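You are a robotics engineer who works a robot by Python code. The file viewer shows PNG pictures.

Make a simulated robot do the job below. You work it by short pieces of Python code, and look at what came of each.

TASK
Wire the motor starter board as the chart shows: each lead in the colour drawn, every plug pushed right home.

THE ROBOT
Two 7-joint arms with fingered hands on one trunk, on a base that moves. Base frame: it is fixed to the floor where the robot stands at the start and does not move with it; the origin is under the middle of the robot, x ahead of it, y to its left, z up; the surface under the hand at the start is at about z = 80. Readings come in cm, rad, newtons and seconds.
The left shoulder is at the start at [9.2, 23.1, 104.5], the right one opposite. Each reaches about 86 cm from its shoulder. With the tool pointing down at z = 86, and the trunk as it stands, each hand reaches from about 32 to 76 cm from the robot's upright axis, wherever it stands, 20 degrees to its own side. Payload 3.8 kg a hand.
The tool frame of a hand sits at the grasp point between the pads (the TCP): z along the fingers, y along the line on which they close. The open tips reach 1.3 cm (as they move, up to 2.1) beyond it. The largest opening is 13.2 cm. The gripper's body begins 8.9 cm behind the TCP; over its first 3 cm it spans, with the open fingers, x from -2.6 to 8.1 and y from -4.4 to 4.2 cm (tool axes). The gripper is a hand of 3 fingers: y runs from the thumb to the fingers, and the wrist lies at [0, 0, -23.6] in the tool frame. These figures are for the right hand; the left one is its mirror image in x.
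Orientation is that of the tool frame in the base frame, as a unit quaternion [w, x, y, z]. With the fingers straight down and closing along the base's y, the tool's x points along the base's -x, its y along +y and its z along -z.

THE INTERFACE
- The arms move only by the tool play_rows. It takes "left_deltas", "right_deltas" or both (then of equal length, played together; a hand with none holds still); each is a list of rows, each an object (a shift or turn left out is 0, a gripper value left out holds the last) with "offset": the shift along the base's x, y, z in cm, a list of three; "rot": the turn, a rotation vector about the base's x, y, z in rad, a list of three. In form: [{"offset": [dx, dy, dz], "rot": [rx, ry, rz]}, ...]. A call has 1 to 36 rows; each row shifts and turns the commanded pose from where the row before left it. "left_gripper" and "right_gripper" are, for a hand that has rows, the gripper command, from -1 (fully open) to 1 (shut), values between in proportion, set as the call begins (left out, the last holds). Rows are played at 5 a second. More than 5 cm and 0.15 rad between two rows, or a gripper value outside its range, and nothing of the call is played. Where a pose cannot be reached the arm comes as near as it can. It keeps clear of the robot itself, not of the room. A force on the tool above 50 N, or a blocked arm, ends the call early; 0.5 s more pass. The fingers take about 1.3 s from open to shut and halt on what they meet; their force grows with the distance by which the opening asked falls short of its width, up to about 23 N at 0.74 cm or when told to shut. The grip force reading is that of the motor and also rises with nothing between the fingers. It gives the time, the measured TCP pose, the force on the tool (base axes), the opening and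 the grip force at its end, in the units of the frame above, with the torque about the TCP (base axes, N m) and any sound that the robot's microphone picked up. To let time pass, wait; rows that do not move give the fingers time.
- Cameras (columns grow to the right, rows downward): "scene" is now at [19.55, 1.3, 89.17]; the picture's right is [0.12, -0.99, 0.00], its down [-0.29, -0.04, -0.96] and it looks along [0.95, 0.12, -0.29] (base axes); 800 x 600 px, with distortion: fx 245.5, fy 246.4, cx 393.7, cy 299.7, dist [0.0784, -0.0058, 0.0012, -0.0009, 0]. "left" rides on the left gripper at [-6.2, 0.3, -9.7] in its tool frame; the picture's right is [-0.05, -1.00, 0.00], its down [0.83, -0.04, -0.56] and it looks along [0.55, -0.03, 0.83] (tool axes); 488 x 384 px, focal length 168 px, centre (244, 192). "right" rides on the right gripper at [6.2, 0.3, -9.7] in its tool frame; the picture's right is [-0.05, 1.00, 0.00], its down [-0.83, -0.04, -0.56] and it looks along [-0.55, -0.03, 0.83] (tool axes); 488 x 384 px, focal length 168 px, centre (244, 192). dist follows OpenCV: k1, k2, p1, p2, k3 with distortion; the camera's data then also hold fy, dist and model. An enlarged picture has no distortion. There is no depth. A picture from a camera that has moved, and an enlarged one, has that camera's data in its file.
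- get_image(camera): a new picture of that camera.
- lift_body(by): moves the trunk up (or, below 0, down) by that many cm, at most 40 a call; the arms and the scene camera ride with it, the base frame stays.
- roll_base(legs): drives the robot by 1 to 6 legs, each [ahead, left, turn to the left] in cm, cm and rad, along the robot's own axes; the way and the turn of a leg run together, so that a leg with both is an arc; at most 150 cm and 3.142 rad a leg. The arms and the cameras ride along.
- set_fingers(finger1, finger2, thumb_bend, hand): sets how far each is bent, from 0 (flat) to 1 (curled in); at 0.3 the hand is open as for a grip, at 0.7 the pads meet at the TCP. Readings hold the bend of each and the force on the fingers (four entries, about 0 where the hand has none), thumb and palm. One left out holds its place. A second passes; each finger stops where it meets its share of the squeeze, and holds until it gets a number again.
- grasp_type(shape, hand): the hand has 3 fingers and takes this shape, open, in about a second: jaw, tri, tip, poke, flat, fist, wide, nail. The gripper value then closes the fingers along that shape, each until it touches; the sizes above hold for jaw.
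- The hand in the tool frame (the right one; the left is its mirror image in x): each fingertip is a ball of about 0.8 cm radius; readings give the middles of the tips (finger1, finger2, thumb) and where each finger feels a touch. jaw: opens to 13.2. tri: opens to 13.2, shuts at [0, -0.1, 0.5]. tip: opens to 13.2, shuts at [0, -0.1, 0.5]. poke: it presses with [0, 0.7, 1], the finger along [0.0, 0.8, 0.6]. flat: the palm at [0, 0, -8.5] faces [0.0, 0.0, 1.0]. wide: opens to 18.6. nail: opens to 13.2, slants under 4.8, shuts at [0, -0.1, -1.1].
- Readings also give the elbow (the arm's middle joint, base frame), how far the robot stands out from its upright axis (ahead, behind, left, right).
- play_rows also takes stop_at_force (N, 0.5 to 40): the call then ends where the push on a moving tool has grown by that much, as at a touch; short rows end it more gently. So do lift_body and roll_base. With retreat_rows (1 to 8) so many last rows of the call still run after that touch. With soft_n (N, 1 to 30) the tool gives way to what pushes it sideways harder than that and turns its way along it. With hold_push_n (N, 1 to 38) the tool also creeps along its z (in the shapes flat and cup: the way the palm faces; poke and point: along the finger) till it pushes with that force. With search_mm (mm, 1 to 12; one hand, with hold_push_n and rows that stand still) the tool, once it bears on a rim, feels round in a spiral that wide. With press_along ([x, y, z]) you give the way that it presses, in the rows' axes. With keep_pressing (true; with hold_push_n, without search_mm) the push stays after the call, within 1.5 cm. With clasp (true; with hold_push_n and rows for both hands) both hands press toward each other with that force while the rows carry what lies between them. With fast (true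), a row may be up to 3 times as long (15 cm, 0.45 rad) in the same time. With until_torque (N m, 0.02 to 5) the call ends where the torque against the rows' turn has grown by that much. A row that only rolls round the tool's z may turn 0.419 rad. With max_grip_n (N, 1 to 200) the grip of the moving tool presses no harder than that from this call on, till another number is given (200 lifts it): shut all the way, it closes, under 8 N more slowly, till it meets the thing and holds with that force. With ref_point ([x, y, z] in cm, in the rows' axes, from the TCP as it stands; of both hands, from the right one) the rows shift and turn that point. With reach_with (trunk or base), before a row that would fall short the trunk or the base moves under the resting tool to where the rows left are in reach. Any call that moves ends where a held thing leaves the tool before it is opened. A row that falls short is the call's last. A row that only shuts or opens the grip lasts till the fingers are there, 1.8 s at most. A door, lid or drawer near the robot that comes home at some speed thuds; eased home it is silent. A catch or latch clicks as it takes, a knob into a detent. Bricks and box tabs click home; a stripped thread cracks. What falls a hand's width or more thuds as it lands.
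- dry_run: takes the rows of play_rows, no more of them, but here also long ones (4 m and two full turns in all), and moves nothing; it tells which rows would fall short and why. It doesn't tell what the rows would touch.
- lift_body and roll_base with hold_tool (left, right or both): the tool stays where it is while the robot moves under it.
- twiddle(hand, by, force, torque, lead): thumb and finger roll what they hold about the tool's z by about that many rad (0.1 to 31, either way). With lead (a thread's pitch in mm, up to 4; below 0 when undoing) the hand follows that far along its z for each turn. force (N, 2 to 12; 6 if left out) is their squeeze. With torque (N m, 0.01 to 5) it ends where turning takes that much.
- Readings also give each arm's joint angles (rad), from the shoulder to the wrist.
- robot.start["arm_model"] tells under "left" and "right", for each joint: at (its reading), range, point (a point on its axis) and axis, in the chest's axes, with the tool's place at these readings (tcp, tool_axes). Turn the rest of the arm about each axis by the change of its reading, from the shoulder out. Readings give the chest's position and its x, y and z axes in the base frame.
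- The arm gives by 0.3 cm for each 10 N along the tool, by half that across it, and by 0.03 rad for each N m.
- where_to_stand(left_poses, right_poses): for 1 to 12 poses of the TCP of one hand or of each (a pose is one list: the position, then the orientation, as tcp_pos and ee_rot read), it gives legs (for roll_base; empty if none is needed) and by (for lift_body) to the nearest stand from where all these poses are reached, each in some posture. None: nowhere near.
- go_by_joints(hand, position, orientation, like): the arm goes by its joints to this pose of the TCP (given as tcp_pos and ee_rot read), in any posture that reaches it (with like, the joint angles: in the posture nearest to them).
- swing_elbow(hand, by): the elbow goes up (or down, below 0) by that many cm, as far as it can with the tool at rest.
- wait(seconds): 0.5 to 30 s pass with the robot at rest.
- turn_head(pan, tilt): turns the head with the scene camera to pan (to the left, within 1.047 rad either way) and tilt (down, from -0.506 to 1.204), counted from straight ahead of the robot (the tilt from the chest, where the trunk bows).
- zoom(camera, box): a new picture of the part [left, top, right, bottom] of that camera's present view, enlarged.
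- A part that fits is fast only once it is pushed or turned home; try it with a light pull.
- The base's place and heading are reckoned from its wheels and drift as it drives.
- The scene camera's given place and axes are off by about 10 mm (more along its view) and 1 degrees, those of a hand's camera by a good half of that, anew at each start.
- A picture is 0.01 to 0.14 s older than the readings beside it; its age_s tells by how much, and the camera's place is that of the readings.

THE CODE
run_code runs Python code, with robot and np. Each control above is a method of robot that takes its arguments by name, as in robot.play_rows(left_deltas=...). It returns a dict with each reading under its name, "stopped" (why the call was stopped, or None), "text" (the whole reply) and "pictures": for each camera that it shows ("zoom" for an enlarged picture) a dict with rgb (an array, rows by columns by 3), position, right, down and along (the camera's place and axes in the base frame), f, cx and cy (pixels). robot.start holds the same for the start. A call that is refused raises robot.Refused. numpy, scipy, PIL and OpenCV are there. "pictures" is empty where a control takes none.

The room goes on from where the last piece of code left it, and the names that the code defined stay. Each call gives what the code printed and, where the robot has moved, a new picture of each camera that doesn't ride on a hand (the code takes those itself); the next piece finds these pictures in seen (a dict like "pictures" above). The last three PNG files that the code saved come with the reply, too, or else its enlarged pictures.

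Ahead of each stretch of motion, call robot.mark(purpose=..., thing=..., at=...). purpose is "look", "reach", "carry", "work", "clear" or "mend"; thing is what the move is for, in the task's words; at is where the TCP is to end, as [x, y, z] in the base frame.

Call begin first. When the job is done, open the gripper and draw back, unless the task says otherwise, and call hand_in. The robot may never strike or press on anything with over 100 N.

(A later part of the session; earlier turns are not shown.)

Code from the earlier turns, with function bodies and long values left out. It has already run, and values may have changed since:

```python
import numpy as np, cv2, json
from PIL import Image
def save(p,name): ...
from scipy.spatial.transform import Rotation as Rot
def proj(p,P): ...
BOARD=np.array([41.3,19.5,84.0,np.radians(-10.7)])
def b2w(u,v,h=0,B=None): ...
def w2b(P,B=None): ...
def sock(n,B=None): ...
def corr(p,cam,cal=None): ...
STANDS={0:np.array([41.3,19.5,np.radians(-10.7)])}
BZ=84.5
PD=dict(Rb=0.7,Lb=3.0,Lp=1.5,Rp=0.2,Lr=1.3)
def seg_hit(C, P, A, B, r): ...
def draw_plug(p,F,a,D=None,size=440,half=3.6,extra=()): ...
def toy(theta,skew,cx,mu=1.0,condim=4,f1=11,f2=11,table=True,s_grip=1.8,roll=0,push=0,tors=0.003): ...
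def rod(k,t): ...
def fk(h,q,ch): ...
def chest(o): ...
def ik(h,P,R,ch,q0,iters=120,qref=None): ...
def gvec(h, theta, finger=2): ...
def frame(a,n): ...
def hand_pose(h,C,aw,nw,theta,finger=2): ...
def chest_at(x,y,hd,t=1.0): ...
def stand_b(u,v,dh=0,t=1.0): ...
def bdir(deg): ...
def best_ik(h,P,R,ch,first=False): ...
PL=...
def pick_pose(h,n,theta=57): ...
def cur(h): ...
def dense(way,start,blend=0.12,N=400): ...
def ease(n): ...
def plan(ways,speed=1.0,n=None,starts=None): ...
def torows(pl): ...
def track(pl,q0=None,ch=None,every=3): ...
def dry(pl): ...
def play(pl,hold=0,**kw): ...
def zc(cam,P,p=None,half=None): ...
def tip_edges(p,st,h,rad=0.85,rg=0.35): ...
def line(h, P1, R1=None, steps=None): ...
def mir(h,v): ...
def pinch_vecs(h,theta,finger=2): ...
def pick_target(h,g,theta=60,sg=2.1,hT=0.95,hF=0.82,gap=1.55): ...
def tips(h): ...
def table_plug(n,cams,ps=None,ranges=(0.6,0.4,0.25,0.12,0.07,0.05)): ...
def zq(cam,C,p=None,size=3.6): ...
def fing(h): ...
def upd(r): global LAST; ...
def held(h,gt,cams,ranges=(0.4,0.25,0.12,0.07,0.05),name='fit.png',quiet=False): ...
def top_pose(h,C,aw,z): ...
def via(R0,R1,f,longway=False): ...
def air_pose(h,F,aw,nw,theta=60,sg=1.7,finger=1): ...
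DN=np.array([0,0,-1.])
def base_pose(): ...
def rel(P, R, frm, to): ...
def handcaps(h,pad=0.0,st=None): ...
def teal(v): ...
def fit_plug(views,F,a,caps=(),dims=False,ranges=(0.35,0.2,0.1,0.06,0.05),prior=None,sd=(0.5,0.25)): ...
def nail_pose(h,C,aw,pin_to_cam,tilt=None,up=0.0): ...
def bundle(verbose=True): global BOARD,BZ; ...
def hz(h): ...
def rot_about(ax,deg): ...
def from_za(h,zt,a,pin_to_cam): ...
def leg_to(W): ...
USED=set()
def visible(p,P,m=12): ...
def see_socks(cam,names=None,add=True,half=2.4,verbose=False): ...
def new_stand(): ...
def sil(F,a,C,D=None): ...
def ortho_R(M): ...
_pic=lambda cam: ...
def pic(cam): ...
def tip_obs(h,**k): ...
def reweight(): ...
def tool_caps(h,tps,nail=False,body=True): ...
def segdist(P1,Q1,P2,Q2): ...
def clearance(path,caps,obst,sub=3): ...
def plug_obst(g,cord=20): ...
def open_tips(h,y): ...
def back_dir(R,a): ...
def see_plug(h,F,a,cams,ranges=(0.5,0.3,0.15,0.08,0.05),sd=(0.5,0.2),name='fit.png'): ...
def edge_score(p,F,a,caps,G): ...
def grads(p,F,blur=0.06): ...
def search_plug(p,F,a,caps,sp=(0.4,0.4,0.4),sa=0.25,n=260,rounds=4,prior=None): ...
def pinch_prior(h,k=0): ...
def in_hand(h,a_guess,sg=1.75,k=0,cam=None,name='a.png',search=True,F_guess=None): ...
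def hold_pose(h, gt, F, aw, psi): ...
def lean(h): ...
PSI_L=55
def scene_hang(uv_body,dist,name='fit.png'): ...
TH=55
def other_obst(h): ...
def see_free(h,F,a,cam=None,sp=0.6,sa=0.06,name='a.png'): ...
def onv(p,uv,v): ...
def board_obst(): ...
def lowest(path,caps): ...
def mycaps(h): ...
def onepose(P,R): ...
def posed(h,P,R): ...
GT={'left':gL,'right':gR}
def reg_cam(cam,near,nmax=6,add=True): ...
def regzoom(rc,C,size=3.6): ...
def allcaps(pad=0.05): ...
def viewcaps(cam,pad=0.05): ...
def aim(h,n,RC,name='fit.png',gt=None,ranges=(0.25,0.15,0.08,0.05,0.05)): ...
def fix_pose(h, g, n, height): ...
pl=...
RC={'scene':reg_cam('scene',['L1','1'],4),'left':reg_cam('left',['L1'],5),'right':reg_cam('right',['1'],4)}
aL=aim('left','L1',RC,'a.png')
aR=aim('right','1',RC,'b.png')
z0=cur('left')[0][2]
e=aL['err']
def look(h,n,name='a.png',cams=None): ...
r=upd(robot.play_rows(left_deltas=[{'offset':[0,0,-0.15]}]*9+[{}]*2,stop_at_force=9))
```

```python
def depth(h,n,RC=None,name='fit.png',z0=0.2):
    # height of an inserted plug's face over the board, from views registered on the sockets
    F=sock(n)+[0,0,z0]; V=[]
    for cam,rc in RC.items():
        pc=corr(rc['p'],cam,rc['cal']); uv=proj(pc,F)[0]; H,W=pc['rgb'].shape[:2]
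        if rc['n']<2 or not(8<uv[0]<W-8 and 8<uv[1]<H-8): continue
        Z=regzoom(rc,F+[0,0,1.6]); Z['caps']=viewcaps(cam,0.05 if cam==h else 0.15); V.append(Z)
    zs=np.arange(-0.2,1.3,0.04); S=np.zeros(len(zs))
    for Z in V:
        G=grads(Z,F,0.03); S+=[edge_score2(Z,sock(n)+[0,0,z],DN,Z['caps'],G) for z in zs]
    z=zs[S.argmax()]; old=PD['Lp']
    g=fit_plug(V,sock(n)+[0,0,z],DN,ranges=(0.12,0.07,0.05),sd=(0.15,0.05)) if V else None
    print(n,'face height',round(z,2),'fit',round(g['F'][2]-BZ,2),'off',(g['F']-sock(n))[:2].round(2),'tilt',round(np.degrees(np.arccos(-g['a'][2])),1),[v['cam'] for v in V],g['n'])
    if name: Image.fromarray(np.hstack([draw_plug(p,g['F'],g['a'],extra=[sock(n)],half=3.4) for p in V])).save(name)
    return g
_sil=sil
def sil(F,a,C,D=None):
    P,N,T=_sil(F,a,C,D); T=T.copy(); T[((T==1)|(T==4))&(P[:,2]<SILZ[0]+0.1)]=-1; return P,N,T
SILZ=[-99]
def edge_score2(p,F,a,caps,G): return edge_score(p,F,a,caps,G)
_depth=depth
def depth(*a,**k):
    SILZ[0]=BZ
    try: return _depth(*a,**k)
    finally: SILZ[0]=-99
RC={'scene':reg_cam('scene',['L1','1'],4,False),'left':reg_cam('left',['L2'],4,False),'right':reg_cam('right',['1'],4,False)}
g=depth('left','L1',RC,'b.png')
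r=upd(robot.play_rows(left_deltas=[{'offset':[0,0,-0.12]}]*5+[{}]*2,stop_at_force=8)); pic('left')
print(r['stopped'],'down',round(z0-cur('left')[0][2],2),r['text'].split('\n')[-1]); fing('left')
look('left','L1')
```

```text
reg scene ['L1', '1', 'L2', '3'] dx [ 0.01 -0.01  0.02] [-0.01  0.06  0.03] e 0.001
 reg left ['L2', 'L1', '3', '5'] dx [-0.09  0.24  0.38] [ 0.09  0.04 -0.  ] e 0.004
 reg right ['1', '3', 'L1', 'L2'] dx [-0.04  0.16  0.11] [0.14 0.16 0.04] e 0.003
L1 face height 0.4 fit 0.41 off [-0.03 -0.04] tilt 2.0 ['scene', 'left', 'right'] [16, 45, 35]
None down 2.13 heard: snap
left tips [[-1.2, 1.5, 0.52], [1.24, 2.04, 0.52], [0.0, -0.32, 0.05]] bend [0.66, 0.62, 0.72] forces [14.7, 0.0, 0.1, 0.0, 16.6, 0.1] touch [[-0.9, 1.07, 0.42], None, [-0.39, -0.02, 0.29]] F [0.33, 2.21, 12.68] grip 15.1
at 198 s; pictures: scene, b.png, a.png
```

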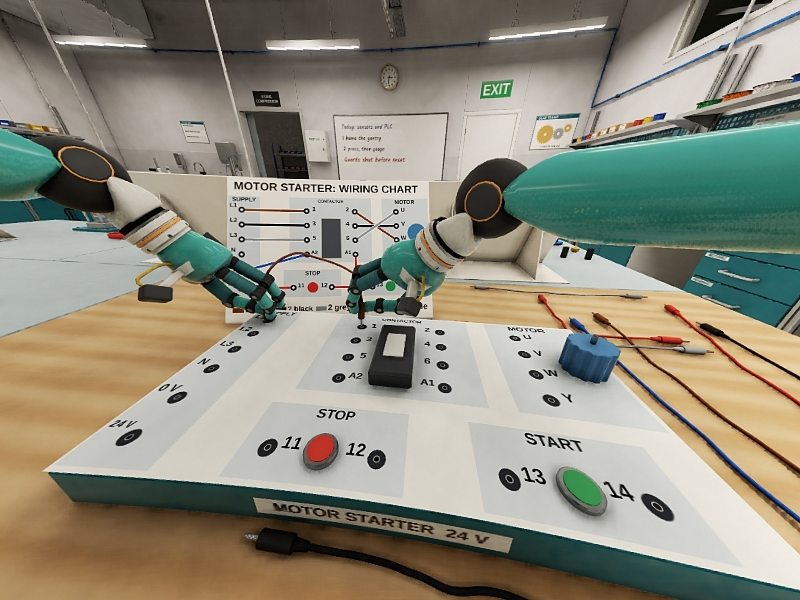

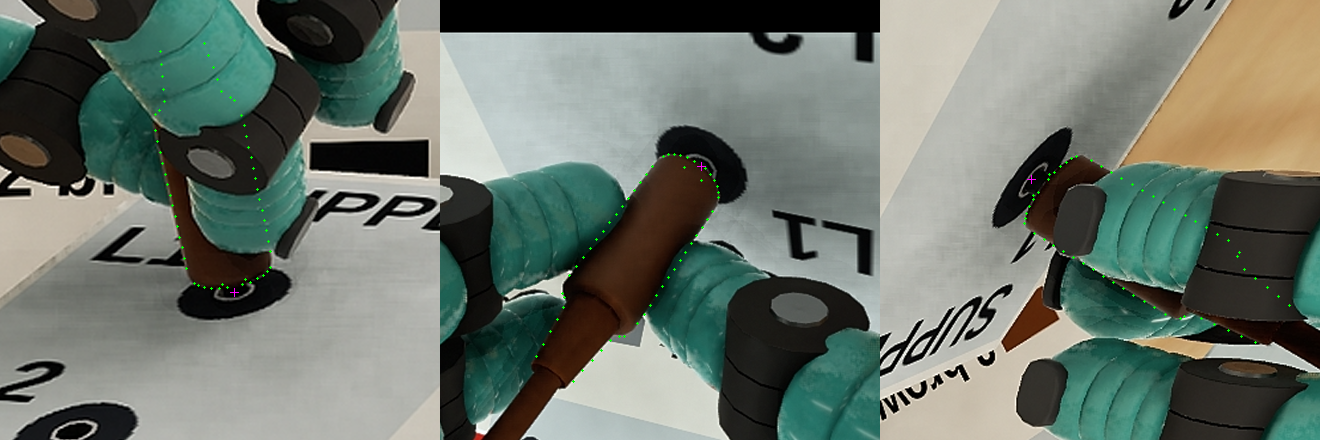

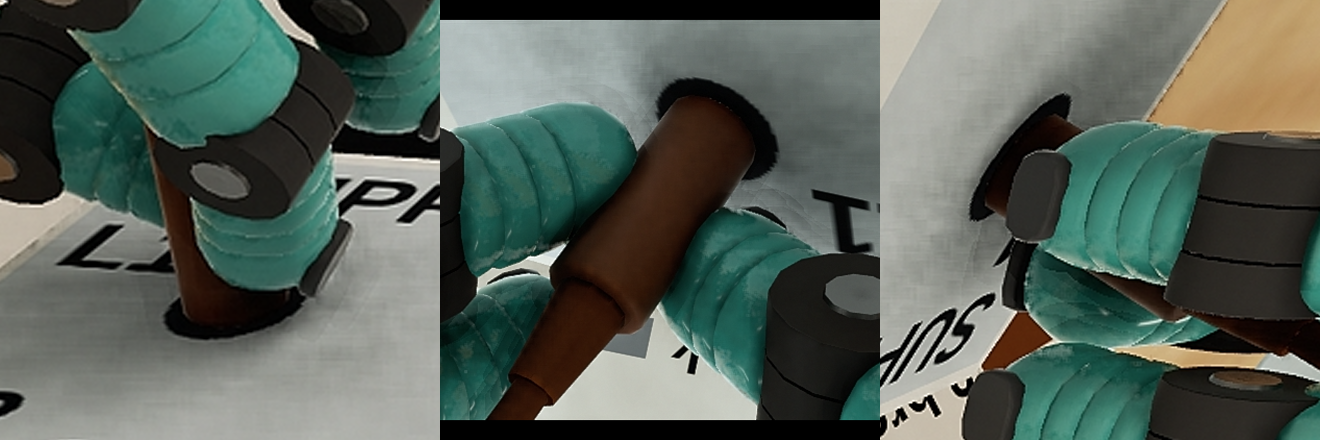

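```python
r=upd(robot.play_rows(left_deltas=[{'offset':[0,0,0.3]},{'offset':[0,0,0.3]},{},{}])); fing('left')
RC={'scene':reg_cam('scene',['1','L2'],4,False),'left':reg_cam('left',['L2'],4,False),'right':reg_cam('right',['1'],4,False)}
g=depth('left','L1',RC,'b.png'); aR=aim('right','1',RC,None); e=aR['err']; z0=cur('right')[0][2]
robot.mark(purpose='work',thing='brown plug into 1',at=[float(x) for x in cur('right')[0]-[0,0,1.77]])
r=upd(robot.play_rows(right_deltas=[{'offset':[-e[0],-e[1],-0.1]},{'offset':[0,0,-0.1]}]+[{'offset':[0,0,-0.15]}]*5+[{}],stop_at_force=5)); pic('right')
print(r['stopped'],'down',round(z0-cur('right')[0][2],2),r['text'].split('\n')[-1]); fing('right')
if not r['stopped']:
    r=upd(robot.play_rows(right_deltas=[{'offset':[0,0,-0.2]}]*9+[{}]*2,stop_at_force=15)); pic('right')
    print(r['stopped'],'down',round(z0-cur('right')[0][2],2),r['text'].split('\n')[-1]); fing('right')
look('right','1')
```

```text
left tips [[-1.2, 1.5, 0.52], [1.24, 2.04, 0.52], [0.02, -0.51, 0.19]] bend [0.66, 0.62, 0.72] forces [13.4, 0.0, 0.0, 0.0, 14.7, 0.0] touch [[-0.89, 0.98, 0.4], None, [-0.38, 0.01, 0.19]] F [1.77, 0.8, 4.07] grip 14.4
 reg scene ['L2', '1', 'L3', '3'] dx [ 0.01 -0.02  0.02] [-0.03  0.05  0.03] e 0.001
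 reg left ['L2', 'L1', '3', '5'] dx [-0.23  0.21  0.32] [0.15 0.06 0.07] e 0.006
 reg right ['1', '3', 'L1', 'L2'] dx [ 0.03  0.1  -0.02] [0.18 0.19 0.05] e 0.003
L1 face height -0.16 fit -0.08 off [-0.01 -0.04] tilt 1.7 ['scene', 'left', 'right'] [14, 44, 31]
right 1 tip-hole [-0.16  0.04  0.52] face z 1.89 a [-0.031  0.012 -0.999] tilt 1.9 ['scene', 'left', 'right'] [48, 47, 64] 0.35 tool [1.44 0.19 1.61] [ 0.424 -0.571  0.703]
None down 0.74 head pan, tilt: [0.101, 0.45]
right tips [[1.21, 2.09, 0.81], [-1.19, 2.23, 0.5], [0.0, 0.29, -0.08]] bend [0.61, 0.61, 0.76] forces [13.6, 0.0, 0.0, 0.0, 14.2, 0.1] touch [[0.95, 1.7, 0.59], None, [0.35, 0.76, 0.17]] F [0.6, -0.7, 1.5] grip 13.7
stopped in row 11 (right hand): the held thing left the tool; the commanded pose is now the measured one down 1.87 stopped in row 11 (right hand): the held thing left the tool; the commanded pose is now the measured one
right tips [[1.22, 1.31, 0.69], [-1.19, 2.23, 0.5], [-0.01, -0.79, 0.28]] bend [0.66, 0.61, 0.72] forces [9.4, 0.0, 0.0, 0.0, 16.7, 0.0] touch [[0.99, 0.87, 0.43], None, [0.36, -0.62, 0.94]] F [-2.05, 0.71, 11.0] grip 12.8
at 204 s; pictures: scene, b.png, a.png
```

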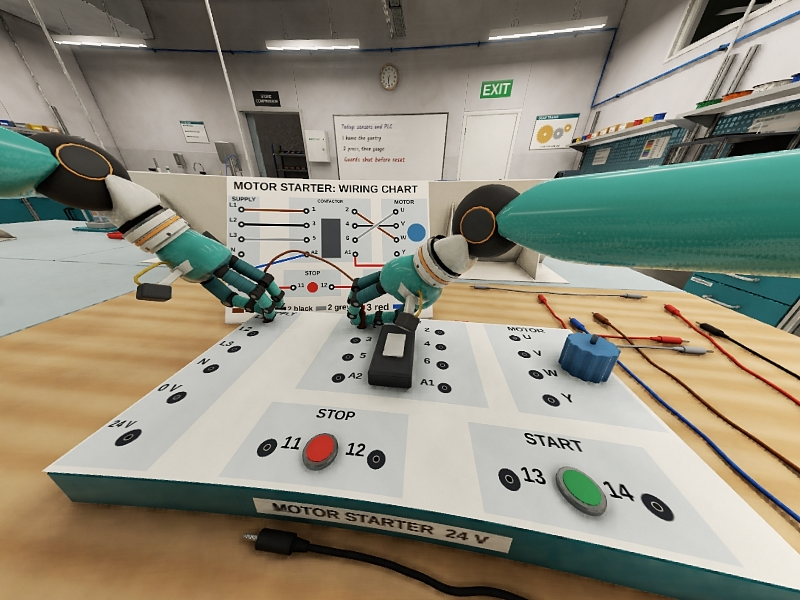

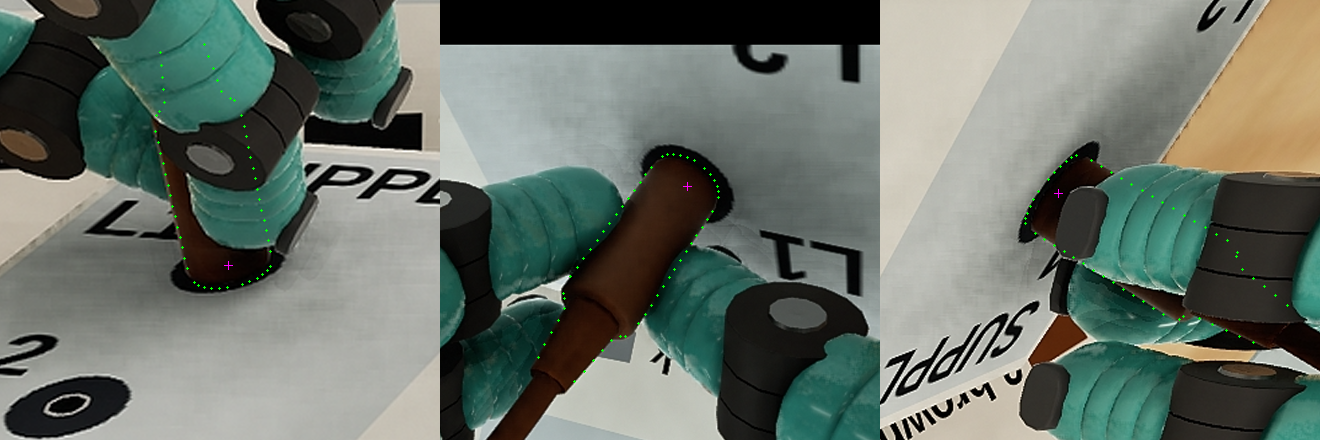

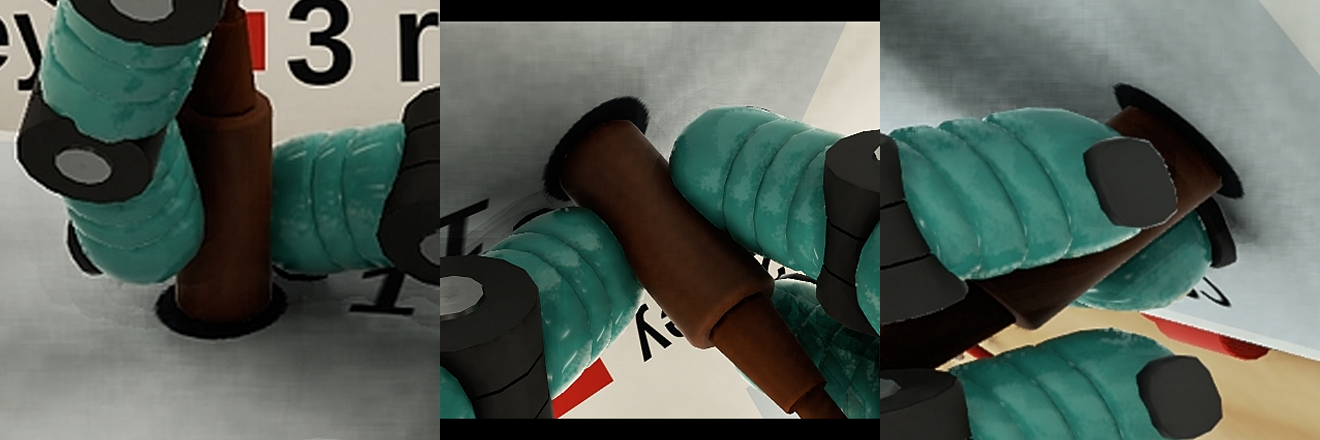

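```python
def heard(r): return [l for l in r['text'].split('\n') if l.startswith('heard')]
print(heard(LAST))
RC={'scene':reg_cam('scene',['3','L2'],4,False),'left':reg_cam('left',['L2'],4,False),'right':reg_cam('right',['3'],4,False)}
g=depth('right','1',RC,'b.png')
```

```text
['heard: snap']
 reg scene ['L2', '3', 'L3', '5'] dx [ 0.02 -0.02  0.01] [-0.02  0.05  0.02] e 0.001
 reg left ['L2', 'L1', '3', '5'] dx [-0.15  0.25  0.19] [0.18 0.   0.1 ] e 0.005
 reg right ['3', '1', 'L3'] dx [-0.01  0.1   0.05] [0.07 0.17 0.12] e 0.004
1 face height -0.2 fit -0.15 off [-0.04 -0.07] tilt 3.1 ['scene', 'left', 'right'] [20, 28, 35]
at 204 s; pictures: b.png
```

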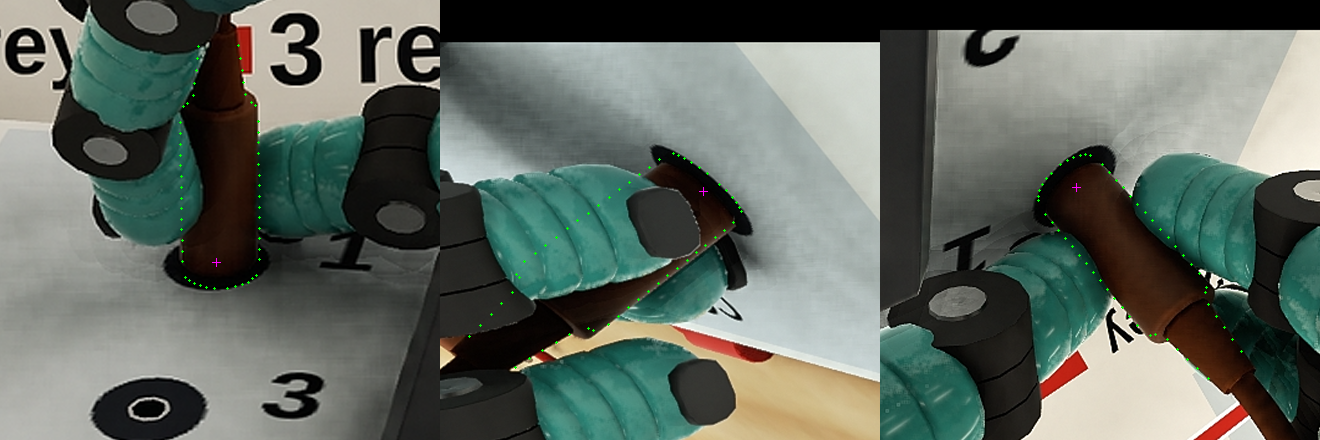

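```python
robot.mark(purpose='work',thing='brown lead: light pull to check both plugs',at=[float(x) for x in cur('right')[0]+[0,0,0.5]])
r=upd(robot.play_rows(left_deltas=[{'offset':[0,0,0.15]}]*3+[{}]*3,right_deltas=[{'offset':[0,0,0.2]}]*3+[{}]*3)); print(r['stopped'],heard(r)); fing('left'); fing('right')
pic('left'); pic('right')
B0=np.array([*STANDS[0][:2],BZ,STANDS[0][2]])
def old2now(xy,z=0): b=w2b([xy[0],xy[1],BZ],B0); return b2w(b[0],b[1])[:2]
def dir2now(d): return (Rot.from_euler('z',BOARD[3]-B0[3]).as_matrix()[:2,:2]@np.array(d))
PL0={'black2':((35.3,-15.6),(-0.985,0.17)),'blue':((37.7,5.7),(-0.985,0.17)),'brown1':((39.8,0.1),(-0.98,0.19)),'red3':((45.6,-9.3),(-0.92,0.39)),'red1':((50.4,8.1),(-0.97,0.24)),
     'grey1':((63.6,-12.0),(-0.18,-0.98)),'red2':((66.5,-11.6),(-0.15,-0.99)),'grey2R':((84.3,-22.8),(-0.2,-0.98)),'grey2L':((92.1,11.1),(0.2,0.98)),'black1':((34.6,13.5),(-0.21,-0.98))}
def reset_PL():
    for n,(c,d) in PL0.items(): PL[n]=(old2now(c),dir2now(d))
reset_PL(); TZ=BZ-4.55
def away(h,dist=4.5,up=2.5):
    P,R=cur(h); d=back_dir(R,DN); return [(P+d*0.3+[0,0,0.6],R),(P+d*dist+[0,0,up],R)]
Ph,Rh=top_pose('right',*PL['black2'],TZ+6.5); P0,R0_=cur('right')
PLr,RLr=air_pose('left',np.r_[b2w(41,5)[:2],94],DN,bdir(PSI_L),theta=TH)
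pl=plan({'right':away('right')+[(np.r_[b2w(8,12)[:2],98],via(R0_,Rh,0.3)),(np.r_[b2w(-25,3)[:2],95],via(R0_,Rh,0.85)),(Ph,Rh)],'left':away('left')+[(np.r_[b2w(47,11)[:2],95],RLr),(PLr,RLr)]},speed=0.85)
track(pl); print(dry(pl)); USED|={'L1','1'}
for h in ('left','right'): print(h,clearance((pl[h][0][2:],pl[h][1][2:]),tool_caps(h,open_tips(h,2.2)),board_obst()))
print(np.round(np.diff(pl['right'][0][:6],axis=0),2),np.round(np.diff(pl['left'][0][:6],axis=0),2))
```

```text
None []
left tips [[-1.3, 1.31, 0.56], [1.24, 2.04, 0.52], [0.04, -0.65, 0.27]] bend [0.67, 0.62, 0.72] forces [13.0, 0.0, 0.0, 0.0, 11.1, 0.0] touch [[-1.07, 0.84, 0.47], None, [-0.45, -0.08, 0.31]] F [-1.77, -0.24, -1.8] grip 11.9
right tips [[1.25, 1.5, 0.66], [-1.19, 2.23, 0.5], [0.05, -0.61, 0.35]] bend [0.65, 0.61, 0.7] forces [10.4, 0.0, 0.0, 0.1, 6.9, 0.0] touch [[0.95, 0.97, 0.61], None, [0.44, -0.09, 0.5]] F [-2.84, 2.16, -3.41] grip 8.2
right rows 24 margin 0.43 err 0.0 q [ 0.84  1.76 -1.11  1.76  1.71 -1.1  -1.36] elbow [  8. -14. 123.]
left rows 24 margin 0.3 err 0.0 q [ 1.05  1.68 -1.04  2.21 -1.33  0.73  1.83] elbow [ 32.  93. 123.]
every row is in reach
left (0.22, {'row': np.float64(1.0), 'cap': 5, 'ob': 32})
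right (-0.5, {'row': np.float64(0.0), 'cap': 10, 'ob': 2})
[[-0.85 -0.1   0.85]
 [-2.31 -0.27  1.06]
 [-2.09 -1.63  1.45]
 [-1.38 -2.62  1.51]
 [-1.38 -2.62  1.51]] [[-0.17  0.08  0.33]
 [-0.5   0.24  0.47]
 [-0.82  0.4   0.42]
 [-0.82  0.4   0.41]
 [-0.82  0.4   0.41]]
at 205 s; pictures: scene
```

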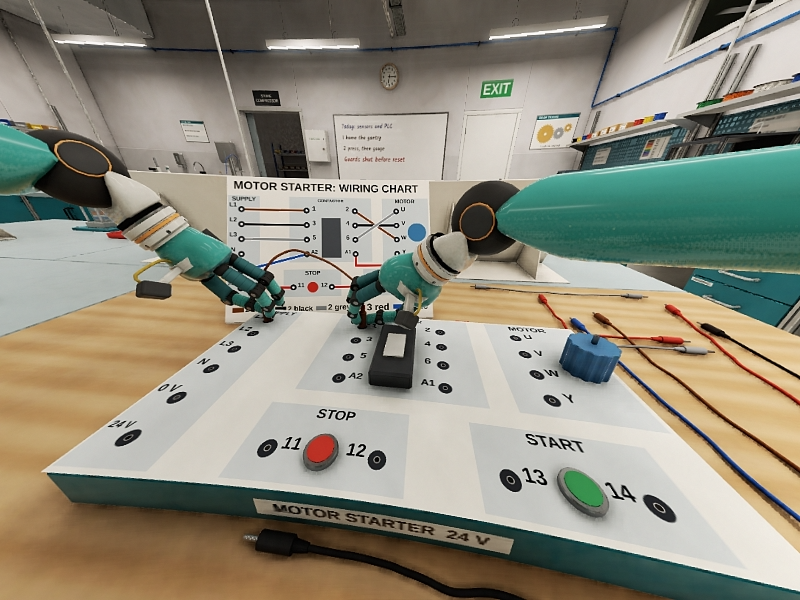

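```python
def away(h,dist=4.5,up=4.0):
    P,R=cur(h); d=back_dir(R,DN); return [(P+d*1.5+[0,0,2.0],R),(P+d*dist+[0,0,up],R)]
robot.mark(purpose='clear',thing='brown lead, plugged into L1 and 1',at=[float(x) for x in away('right')[1][0]])
r=upd(robot.play_rows(left_deltas=[{},{'offset':[0,0,0.15]},{'offset':[0,0,0.2]}],right_deltas=[{},{'offset':[0,0,0.15]},{'offset':[0,0,0.2]}],left_gripper=0.58,right_gripper=0.58)); print(r['stopped'],heard(r)); fing('left'); fing('right')
pic('left'); pic('right')
pl=plan({'right':away('right')+[(np.r_[b2w(8,10)[:2],98],via(R0_,Rh,0.3)),(np.r_[b2w(-25,3)[:2],95],via(R0_,Rh,0.85)),(Ph,Rh)],'left':away('left')+[(np.r_[b2w(47,11)[:2],95],RLr),(PLr,RLr)]},speed=0.75)
t=dry(pl); print(t)
cl=[clearance((pl[h][0][1:],pl[h][1][1:]),mycaps(h),board_obst()) for h in ('left','right')]; print(cl)
if 'every row' in t and min(c[0] for c in cl)>-0.1:
    robot.mark(purpose='reach',thing='black lead (for L2 to 3)',at=[float(x) for x in Ph-[0,0,6.8]])
    r=play(pl); r=upd(robot.grasp_type(shape='nail',hand='right'))
    save(zc('scene',b2w(36,21,5),half=90),'a.png')
    g=table_plug('black2',['right'],ranges=(0.8,0.6,0.4,0.25,0.12,0.07,0.05))
```

```text
None []
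left tips [[-1.15, 2.18, 0.48], [1.23, 2.27, 0.43], [0.04, -2.37, 0.39]] bend [0.62, 0.61, 0.61] forces [0.0, 0.1, 0.0, 0.1, 0.0, 0.1] touch None F [0.0, 1.1, 0.4] grip 0.0
right tips [[1.16, 2.2, 0.55], [-1.16, 2.24, 0.46], [0.05, -2.32, 0.34]] bend [0.62, 0.61, 0.61] forces [0.0, 0.1, 0.0, 0.0, 6.5, 0.0] touch [None, None, [0.55, -2.63, 1.47]] F [-1.8, 2.1, 6.1] grip 0.0
every row is in reach
[(0.26, {'row': np.float64(2.3), 'cap': 5, 'ob': 32}), (0.1, {'row': np.float64(0.3), 'cap': 5, 'ob': 31})]
right at [ 34.44 -16.6   86.19] off [-0.4  -0.36 -0.43] ang 0.42 F [0.1, -0.3, 1.4] q [ 0.84  1.76 -1.12  1.75  1.71 -1.09 -1.36]
left at [53.7  57.48 96.44] off [-0.1  -0.07  0.05] ang 0.3 F [0.5, 0.4, 0.2] q [ 1.01  1.67 -1.    2.21 -1.34  0.74  1.85]
black2 F [ 33.34 -15.85  80.65] a [-0.978  0.206  0.011] [69] 0.42
at 214 s; pictures: scene, a.png, fit.png
```

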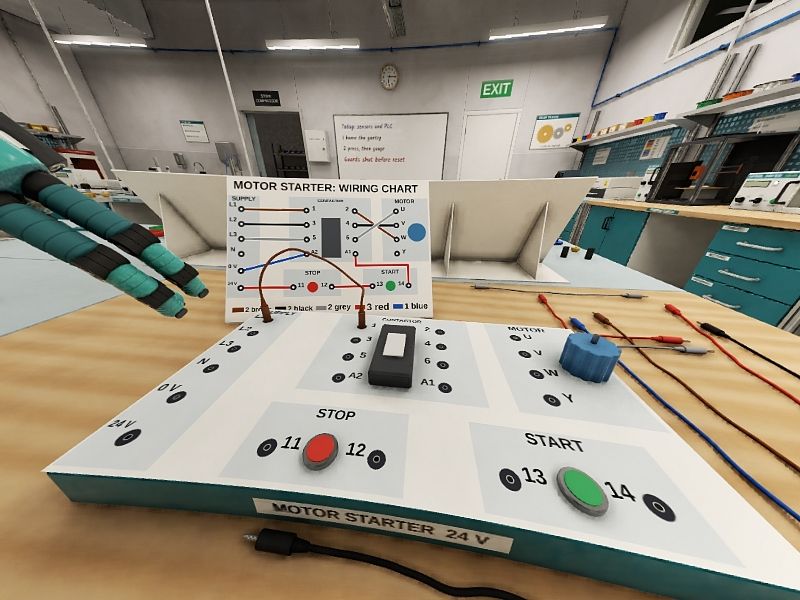

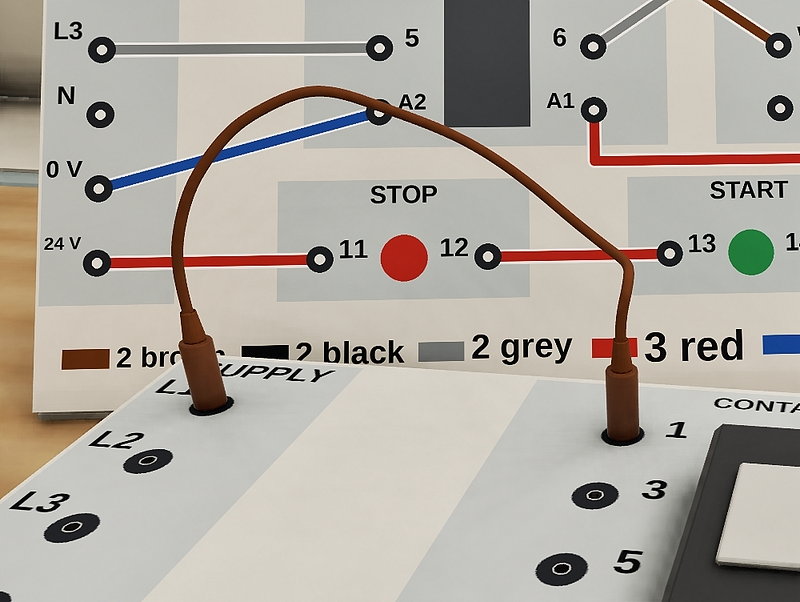

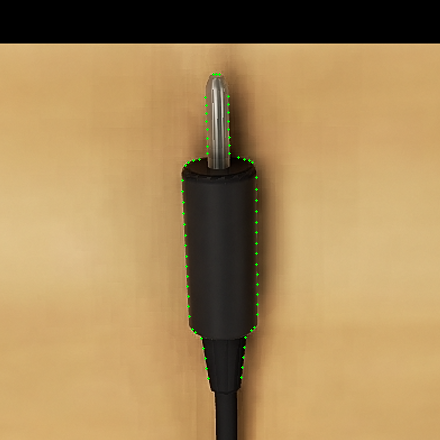

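```python
def pick_down(n,h='right',pin_to_cam=True,g=None,grip=14):
    C=g['F']-1.4*g['a']; C[2]=TZ+0.75
    Pg,Rg=nail_pose(h,C,g['a'],pin_to_cam,tilt=0)
    r=play(plan({h:[(Pg+[0,0,1.3],Rg)]},n=8),hold=1,**{h+'_gripper':0.66})
    pic(h); g=table_plug(n,[h],ranges=(0.5,0.3,0.2,0.12,0.07,0.05)); C=g['F']-1.4*g['a']; zc_=C[2]; C[2]=TZ+0.75
    Pg,Rg=nail_pose(h,C,g['a'],pin_to_cam,tilt=0); P0=cur(h)[0]; print('corr',(Pg-P0).round(2),'plug z',round(zc_-TZ,2))
    pl=line(h,Pg+[0,0,0.3],Rg,[0.4,0.75,1.0]); P,R=pl[h]
    P=np.vstack([P]+[P[-1]-[0,0,0.12*k] for k in range(1,7)]); R=Rot.from_quat(np.vstack([R.as_quat()]+[R[-1].as_quat()]*6))
    r=play({h:(P,R)},stop_at_force=2.5); pic(h); fing(h); print('tips over bench',(tips(h)[:,2]-TZ).round(2))
    P,R=cur(h); print('plug centre in tool',(R.T@(g['F']-1.4*g['a']-P)).round(2))
    return g
def pick_close(h='right',grip=14):
    r=upd(robot.play_rows(**{h+'_deltas':[{}]*5,h+'_gripper':1.0},hold_push_n=2,max_grip_n=grip)); print(r['stopped'],r[h+'_gripper_width']); fing(h)
    Image.fromarray(hz(h)).save('a.png')
g=pick_down('black2',g=g)
if LAST['stopped']: pick_close()
```

```text
right at [ 34.69 -16.02  80.93] off [-0.03  0.04 -0.07] ang 0.27 F [-0.7, 0.5, 0.8] q [ 0.81  1.68 -1.19  1.71  1.65 -0.99 -1.31]
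black2 F [ 33.28 -15.77  80.89] a [-0.978  0.207  0.031] [69] 0.33
corr [-0.07 -0.07 -1.37] plug z 0.73
STOPPED stopped in row 6 (right hand): the force on the tool changed by as much as was asked; the commanded pose now lies on the row's line, as far along as the tool got
right at [ 34.6  -16.18  79.62] off [-0.07 -0.19  0.34] ang 0.26 F [-0.7, -0.5, 0.6] q [ 0.8   1.65 -1.2   1.7   1.62 -0.97 -1.29]
["stopped in row 6 (right hand): the force on the tool changed by as much as was asked; the commanded pose now lies on the row's line, as far along as the tool got"]
right tips [[1.2, 1.9, -1.1], [-1.16, 1.87, -1.07], [-0.06, -2.06, -1.16]] bend [0.69, 0.69, 0.52] forces [0.0, 0.3, 0.0, 0.0, 0.1, 0.0] touch None F [-0.7, -0.5, 0.6] grip 0.1
tips over bench [0.76 0.73 0.84]
plug centre in tool [ 0.08 -0.15 -1.06]
None 0.8
right tips [[1.22, 1.05, -1.23], [-1.15, 1.06, -1.14], [0.0, -1.16, -1.29]] bend [0.73, 0.74, 0.89] forces [4.9, 6.9, 0.0, 0.1, 10.9, 0.0] touch [[1.24, 0.57, -1.1], [-1.11, 0.55, -0.93], [0.03, -0.61, -1.08]] F [0.01, 0.05, 2.21] grip 14.4
at 220 s; pictures: scene, fit.png, a.png
```

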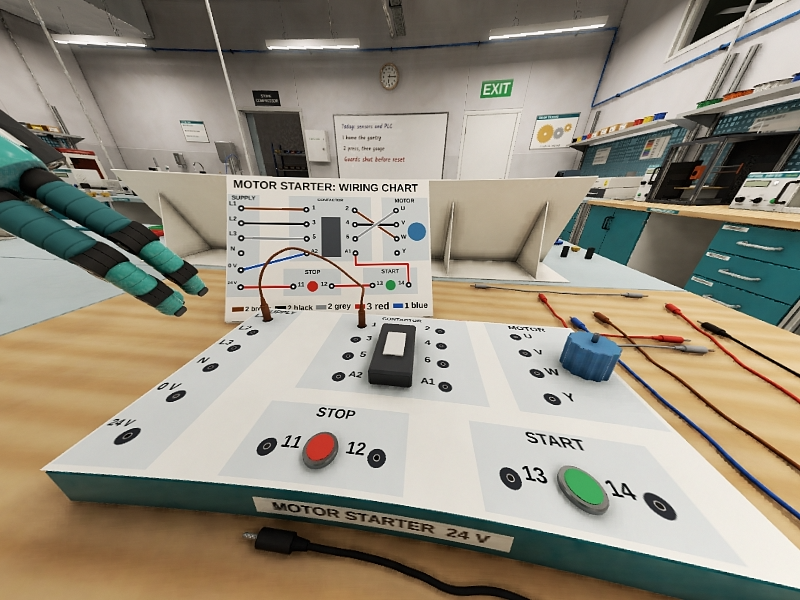

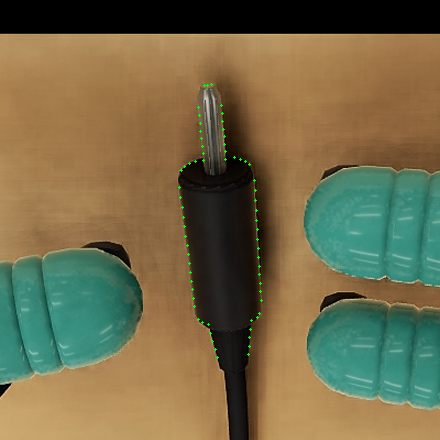

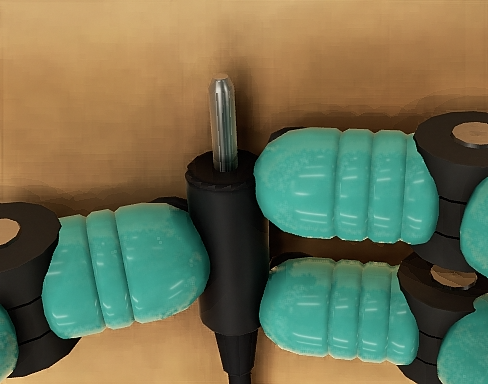

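```python
PSI_R=-55
def carry_pose(u,v,z): return np.r_[b2w(u,v)[:2],z],air_pose('right',[0,0,0],DN,bdir(PSI_R),theta=TH)[1]
def first_lift(h='right'):
    r=upd(robot.play_rows(**{h+'_deltas':[{'offset':[0,0,z]} for z in (0.5,0.8,0.8,1.0)]})); print(r['stopped']); fing(h)
    T=r.get(h+'_touch'); ok=(not r['stopped']) and T is not None and all(t is not None for t in T)
    if ok:
        d=[round(t[2]-f[2],2) for t,f in zip(T,r[h+'_fingertips'])]; print('touch offsets',d); ok=max(map(abs,d))<0.36
    pic(h); return ok
PH,RH=carry_pose(26,4,123)
robot.mark(purpose='carry',thing='black lead',at=[float(x) for x in PH])
ok=first_lift(); P0,R0_=cur('right')
pl=plan({'right':[(np.r_[b2w(-35,10)[:2],100],via(R0_,RH,0.2)),(np.r_[b2w(-33,16)[:2],119],via(R0_,RH,0.5)),(np.r_[b2w(-10,13)[:2],127],via(R0_,RH,0.8)),(PH,RH)]},n=36); track(pl); t=dry(pl); print(t)
if ok and 'every row' in t:
    r=play(pl); fing('right'); Image.fromarray(hz('right')).save('a.png')
```

```text
None
right tips [[1.22, 1.05, -1.23], [-1.15, 1.09, -1.05], [0.0, -1.16, -1.29]] bend [0.73, 0.73, 0.89] forces [4.6, 5.4, 0.0, 0.1, 10.1, 0.1] touch [[1.2, 0.56, -1.1], [-1.04, 0.46, -1.01], [-0.05, -0.57, -1.08]] F [0.4, 1.3, -0.8] grip 14.0
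touch offsets [0.13, 0.04, 0.21]
right rows 36 margin 0.25 err 0.0 q [ 2.07  0.82 -1.06  1.87  1.78 -1.27 -0.36] elbow [ 34.   5. 134.]
every row is in reach
right at [ 49.3   43.02 122.85] off [-0.2  -0.01 -0.15] ang 0.34 F [-0.2, -0.8, -1.1] q [ 1.97  0.76 -0.93  1.86  1.7  -1.38 -0.35]
right tips [[1.13, 0.99, -1.09], [-1.16, 1.02, -1.09], [-0.04, -1.39, -1.17]] bend [0.73, 0.74, 0.89] forces [4.6, 5.4, 0.0, 0.0, 9.6, 0.0] touch [[1.14, 0.5, -0.99], [-1.07, 0.42, -0.68], [0.03, -0.73, -0.97]] F [-0.2, -0.8, -1.1] grip 14.1
at 229 s; pictures: scene, a.png
```

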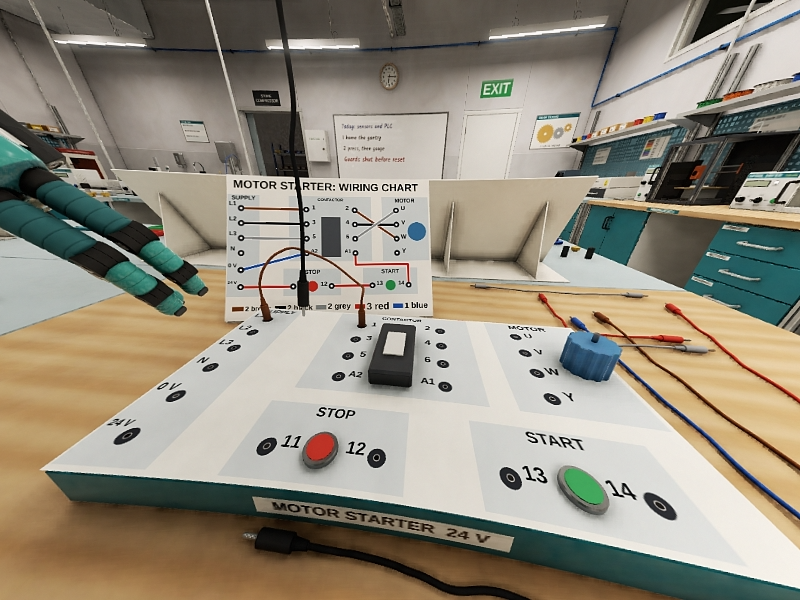

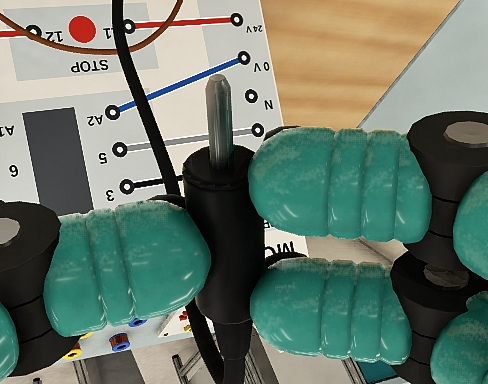

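```python
def approach(h,gq,psi,theta=None,sg=1.85,grip=0.6):
    theta=TH if theta is None else theta
    Pg,Rg=air_pose(h,gq['F'],gq['a'],bdir(psi),theta=theta,sg=sg); d=back_dir(Rg,gq['a']); P0=cur(h)[0]
    way=[(Pg+d*4.5,Rg),(Pg,Rg)] if np.linalg.norm(P0-Pg)>5.5 else [(Pg,Rg)]
    pl=plan({h:way},speed=0.55); cp=tool_caps(h,open_tips(h,2.15))
    c=(clearance(pl[h],cp,plug_obst(gq,12)),clearance(pl[h],cp,other_obst(h)),clearance(pl[h],cp,board_obst())); print(c)
    assert c[0][0]>-0.05 and c[1][0]>0.3 and c[2][0]>0.3
    t=dry(pl); assert 'every row' in t,t
    robot.mark(purpose='reach',thing=THING+': a hanging plug',at=[float(x) for x in Pg])
    return play(pl,hold=2,**{h+'_gripper':grip})
def centre(h,gq,psi,theta=None,sg=1.85,name='a.png',sp=0.5):
    theta=TH if theta is None else theta
    for it in range(3):
        g=see_free(h,gq['F'],gq['a'],sp=sp if it==0 else 0.2,name=name)
        if g['med']>0.45 or g['n'][0]<40: print('poor fit'); return g,False
        P,R=cur(h); a,n,u,c=pinch_vecs(h,theta,1); d=g['F']-g['a']*sg-(P+R@c)
        e=np.array([d@(R@a),d@(R@n),d@(R@u)]); ang=np.degrees(np.arccos(np.clip(g['a']@(R@a),-1,1))); print('off (a,n,u)',e.round(2),'angle',round(ang,1))
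        if abs(e[0])<0.14 and abs(e[1])<0.13 and abs(e[2])<0.4 and ang<6: return g,True
        Pg,Rg=air_pose(h,g['F'],g['a'],R@n,theta=theta,sg=sg)
        play(line(h,Pg,Rg,[0.5,1.0] if ang<8 else [0.2,0.5,0.8,1.0]),hold=2); gq=g
    return g,False
def pinch(h,g):
    r=upd(robot.set_fingers(finger1=0.73,thumb_bend=0.695,hand=h)); fing(h); return r
THING='black lead'
gB=scene_hang((304,293),27)
approach('left',gB,PSI_L); g,ok=centre('left',gB,PSI_L); fing('right')
if ok: pinch('left',g)
```

```text
hanging F [53.58 45.81 94.85] board [29.5  7.5 10.2] a [-0.052 -0.06  -0.997] [23] 0.78
((0.61, {'row': np.float64(7.0), 'cap': 5, 'ob': 2}), (12.68, {'row': np.float64(9.0), 'cap': 16, 'ob': 6}), (11.26, {'row': np.float64(9.0), 'cap': 0, 'ob': 2}))
left at [54.   46.05 97.52] off [-0.13  0.08  0.16] ang 0.19 F [0.06, 0.34, -0.14] q [ 1.17  1.33 -1.    2.18 -1.58  0.87  2.25]
left sees F [56.46 44.23 93.61] a [-0.055  0.048 -0.997] tool [ 0.93 -1.88  4.62] [-0.511 -0.408  0.757] [64] 0.24 score 37
off (a,n,u) [ 1.45 -2.91 -2.13] angle 5.9
left at [57.17 44.04 95.87] off [ 0.16 -0.07 -0.25] ang 0.48 F [0.45, -0.15, -0.29] q [ 1.27  1.18 -1.08  2.03 -1.63  0.99  2.25]
left sees F [56.45 44.33 93.52] a [-0.041  0.04  -0.998] tool [-1.58 -0.54  1.82] [-0.455 -0.343  0.822] [69] 0.36 score 63
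off (a,n,u) [-0.13  0.15  0.11] angle 0.7
left at [56.96 44.07 96.  ] off [-0.01 -0.16 -0.04] ang 0.39 F [-0.13, 0.19, -0.13] q [ 1.27  1.19 -1.08  2.04 -1.64  0.98  2.26]
left sees F [56.46 44.23 93.48] a [-0.041  0.041 -0.998] tool [-1.53 -0.6   1.94] [-0.462 -0.338  0.82 ] [71] 0.41 score 65
off (a,n,u) [-0.04  0.07  0.02] angle 0.2
right tips [[1.13, 0.99, -1.09], [-1.16, 1.02, -1.09], [-0.01, -1.24, -1.28]] bend [0.73, 0.74, 0.88] forces [5.7, 5.6, 0.1, 0.0, 11.2, 0.0] touch [[1.2, 0.49, -0.85], [-1.14, 0.41, -0.7], [0.04, -0.48, -0.88]] F [0.04, -0.02, -0.17] grip 13.6
left tips [[-1.21, 0.7, 0.26], [1.2, 2.14, 0.47], [0.08, -1.28, 0.37]] bend [0.71, 0.62, 0.68] forces [11.6, 0.1, 0.1, 0.0, 11.5, 0.0] touch [[-1.01, 0.2, 0.25], None, [-0.44, -0.81, 0.43]] F [-0.04, -0.23, -0.4] grip 11.2
at 237 s; pictures: scene, fit.png, a.png
```

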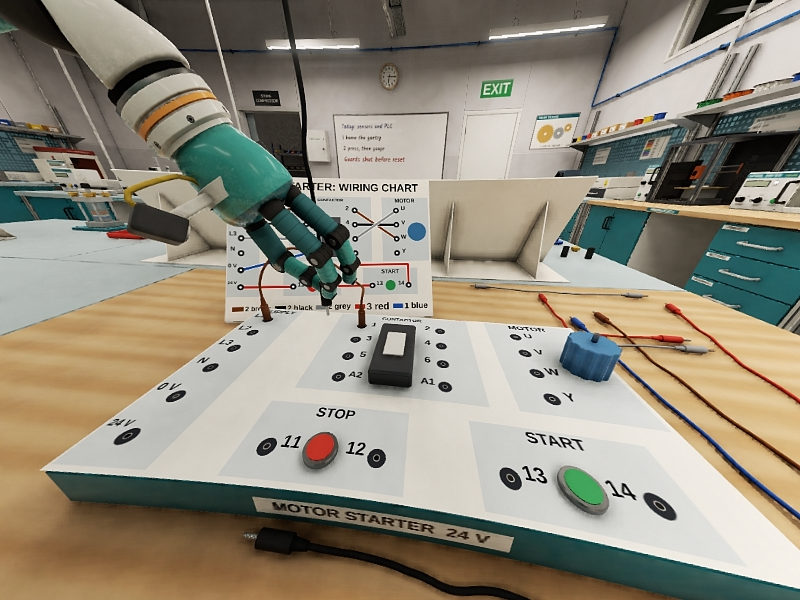

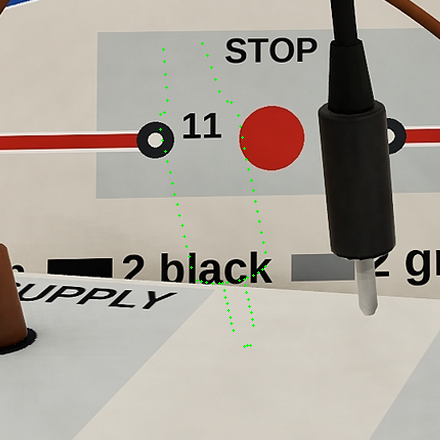

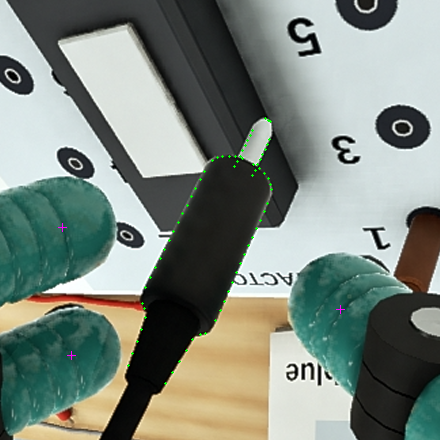

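```python
g=in_hand('left',DN,sg=1.85); GT['left']=g['t']
def pair_clear(pl,step=1):
    n=len(pl['left'][0]); cL=mycaps('left')
    return min((clearance(onepose(pl['left'][0][i],pl['left'][1][i].as_matrix()),cL,posed('right',pl['right'][0][i],pl['right'][1][i].as_matrix()))[0],i) for i in range(0,n,step))
def swap(u,v,zB=117.5,psiL=None,psiR=None,go=True):
    psiL=PSI_L if psiL is None else psiL; psiR=PSI_R if psiR is None else psiR
    PL1,RL1=hold_pose('left',GT['left'],np.r_[b2w(u,v)[:2],zB],DN,psiL)
    RR1=air_pose('right',[0,0,0],DN,bdir(psiR),theta=TH)[1]
    Arel=np.r_[(b2w(u,v)+bdir(-90)*4.5)[:2],zB-17.0]       # where the cord leaves the right hand's plug
    PR1=Arel-RR1@np.array([-2.6,0,-1.17])
    P0,R0_=cur('right'); Pl0,Rl0=cur('left'); out=bdir(-80)
    pl=plan({'left':[((Pl0+PL1)/2+bdir(80)*4,via(Rl0,RL1,0.5)),(PL1,RL1)],'right':[(P0*0.7+PR1*0.3+out*9,via(R0_,RR1,0.3)),(P0*0.25+PR1*0.75+out*9,via(R0_,RR1,0.8)),(PR1,RR1)]},n=22)
    A=pl['right'][0]+pl['right'][1].apply([-2.6,0,-1.17]); B=pl['left'][0]+pl['left'][1].apply(GT['left'][0]-GT['left'][1]*4); dd=np.linalg.norm(A-B,axis=1)
    pc=pair_clear(pl); t=dry(pl); print(pc,dd.round(0),t,clearance(pl['right'],mycaps('right'),board_obst()))
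    assert pc[0]>1.0 and 'every row' in t and dd[1:].max()<=dd[0]+0.2
    if go:
        robot.mark(purpose='carry',thing=THING+': let the left hand take its weight',at=[float(x) for x in PL1])
        r=play(pl); fing('right'); fing('left'); return Arel
Arel=swap(32,9)
```

```text
left in hand: F [56.66 44.44 93.29] a [-0.095  0.015 -0.995] tool [-1.55 -0.95  2.02] [-0.491 -0.286  0.823] [62] 0.39 s -2.08 off [-0.07  0.13  0.  ] a.u -0.01 theta 55
(9.25, 17) [28. 28. 26. 24. 23. 21. 20. 19. 18. 17. 17. 16. 16. 15. 15. 15. 16. 16.
 17. 19. 20. 21. 21.] every row is in reach (10.69, {'row': np.float64(22.0), 'cap': 11, 'ob': 2})
left at [ 55.69  47.63 120.13] off [ 0.02  0.02 -0.06] ang 0.24 F [0.4, -0.2, 0.0] q [ 1.65  1.38 -0.83  1.99 -1.22  1.34  2.23]
right at [52.72 43.73 98.31] off [-0.14  0.   -0.02] ang 0.2 F [0.2, 0.3, -0.2] q [ 1.54  0.65 -1.2   1.99  1.14 -1.12 -0.27]
right tips [[1.21, 1.02, -1.18], [-1.16, 1.02, -1.09], [-0.01, -1.24, -1.28]] bend [0.73, 0.74, 0.88] forces [4.7, 7.6, 0.0, 0.0, 12.1, 0.0] touch [[1.18, 0.46, -0.92], [-1.0, 0.45, -0.73], [0.04, -0.58, -0.9]] F [0.2, 0.3, -0.2] grip 14.1
left tips [[-1.21, 0.69, 0.33], [1.2, 2.14, 0.47], [-0.04, -1.13, 0.47]] bend [0.71, 0.62, 0.68] forces [12.0, 0.0, 0.1, 0.1, 12.3, 0.1] touch [[-1.02, 0.25, 0.3], None, [-0.4, -0.65, 0.37]] F [0.4, -0.2, 0.0] grip 12.2
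at 242 s; pictures: scene, a.png
```

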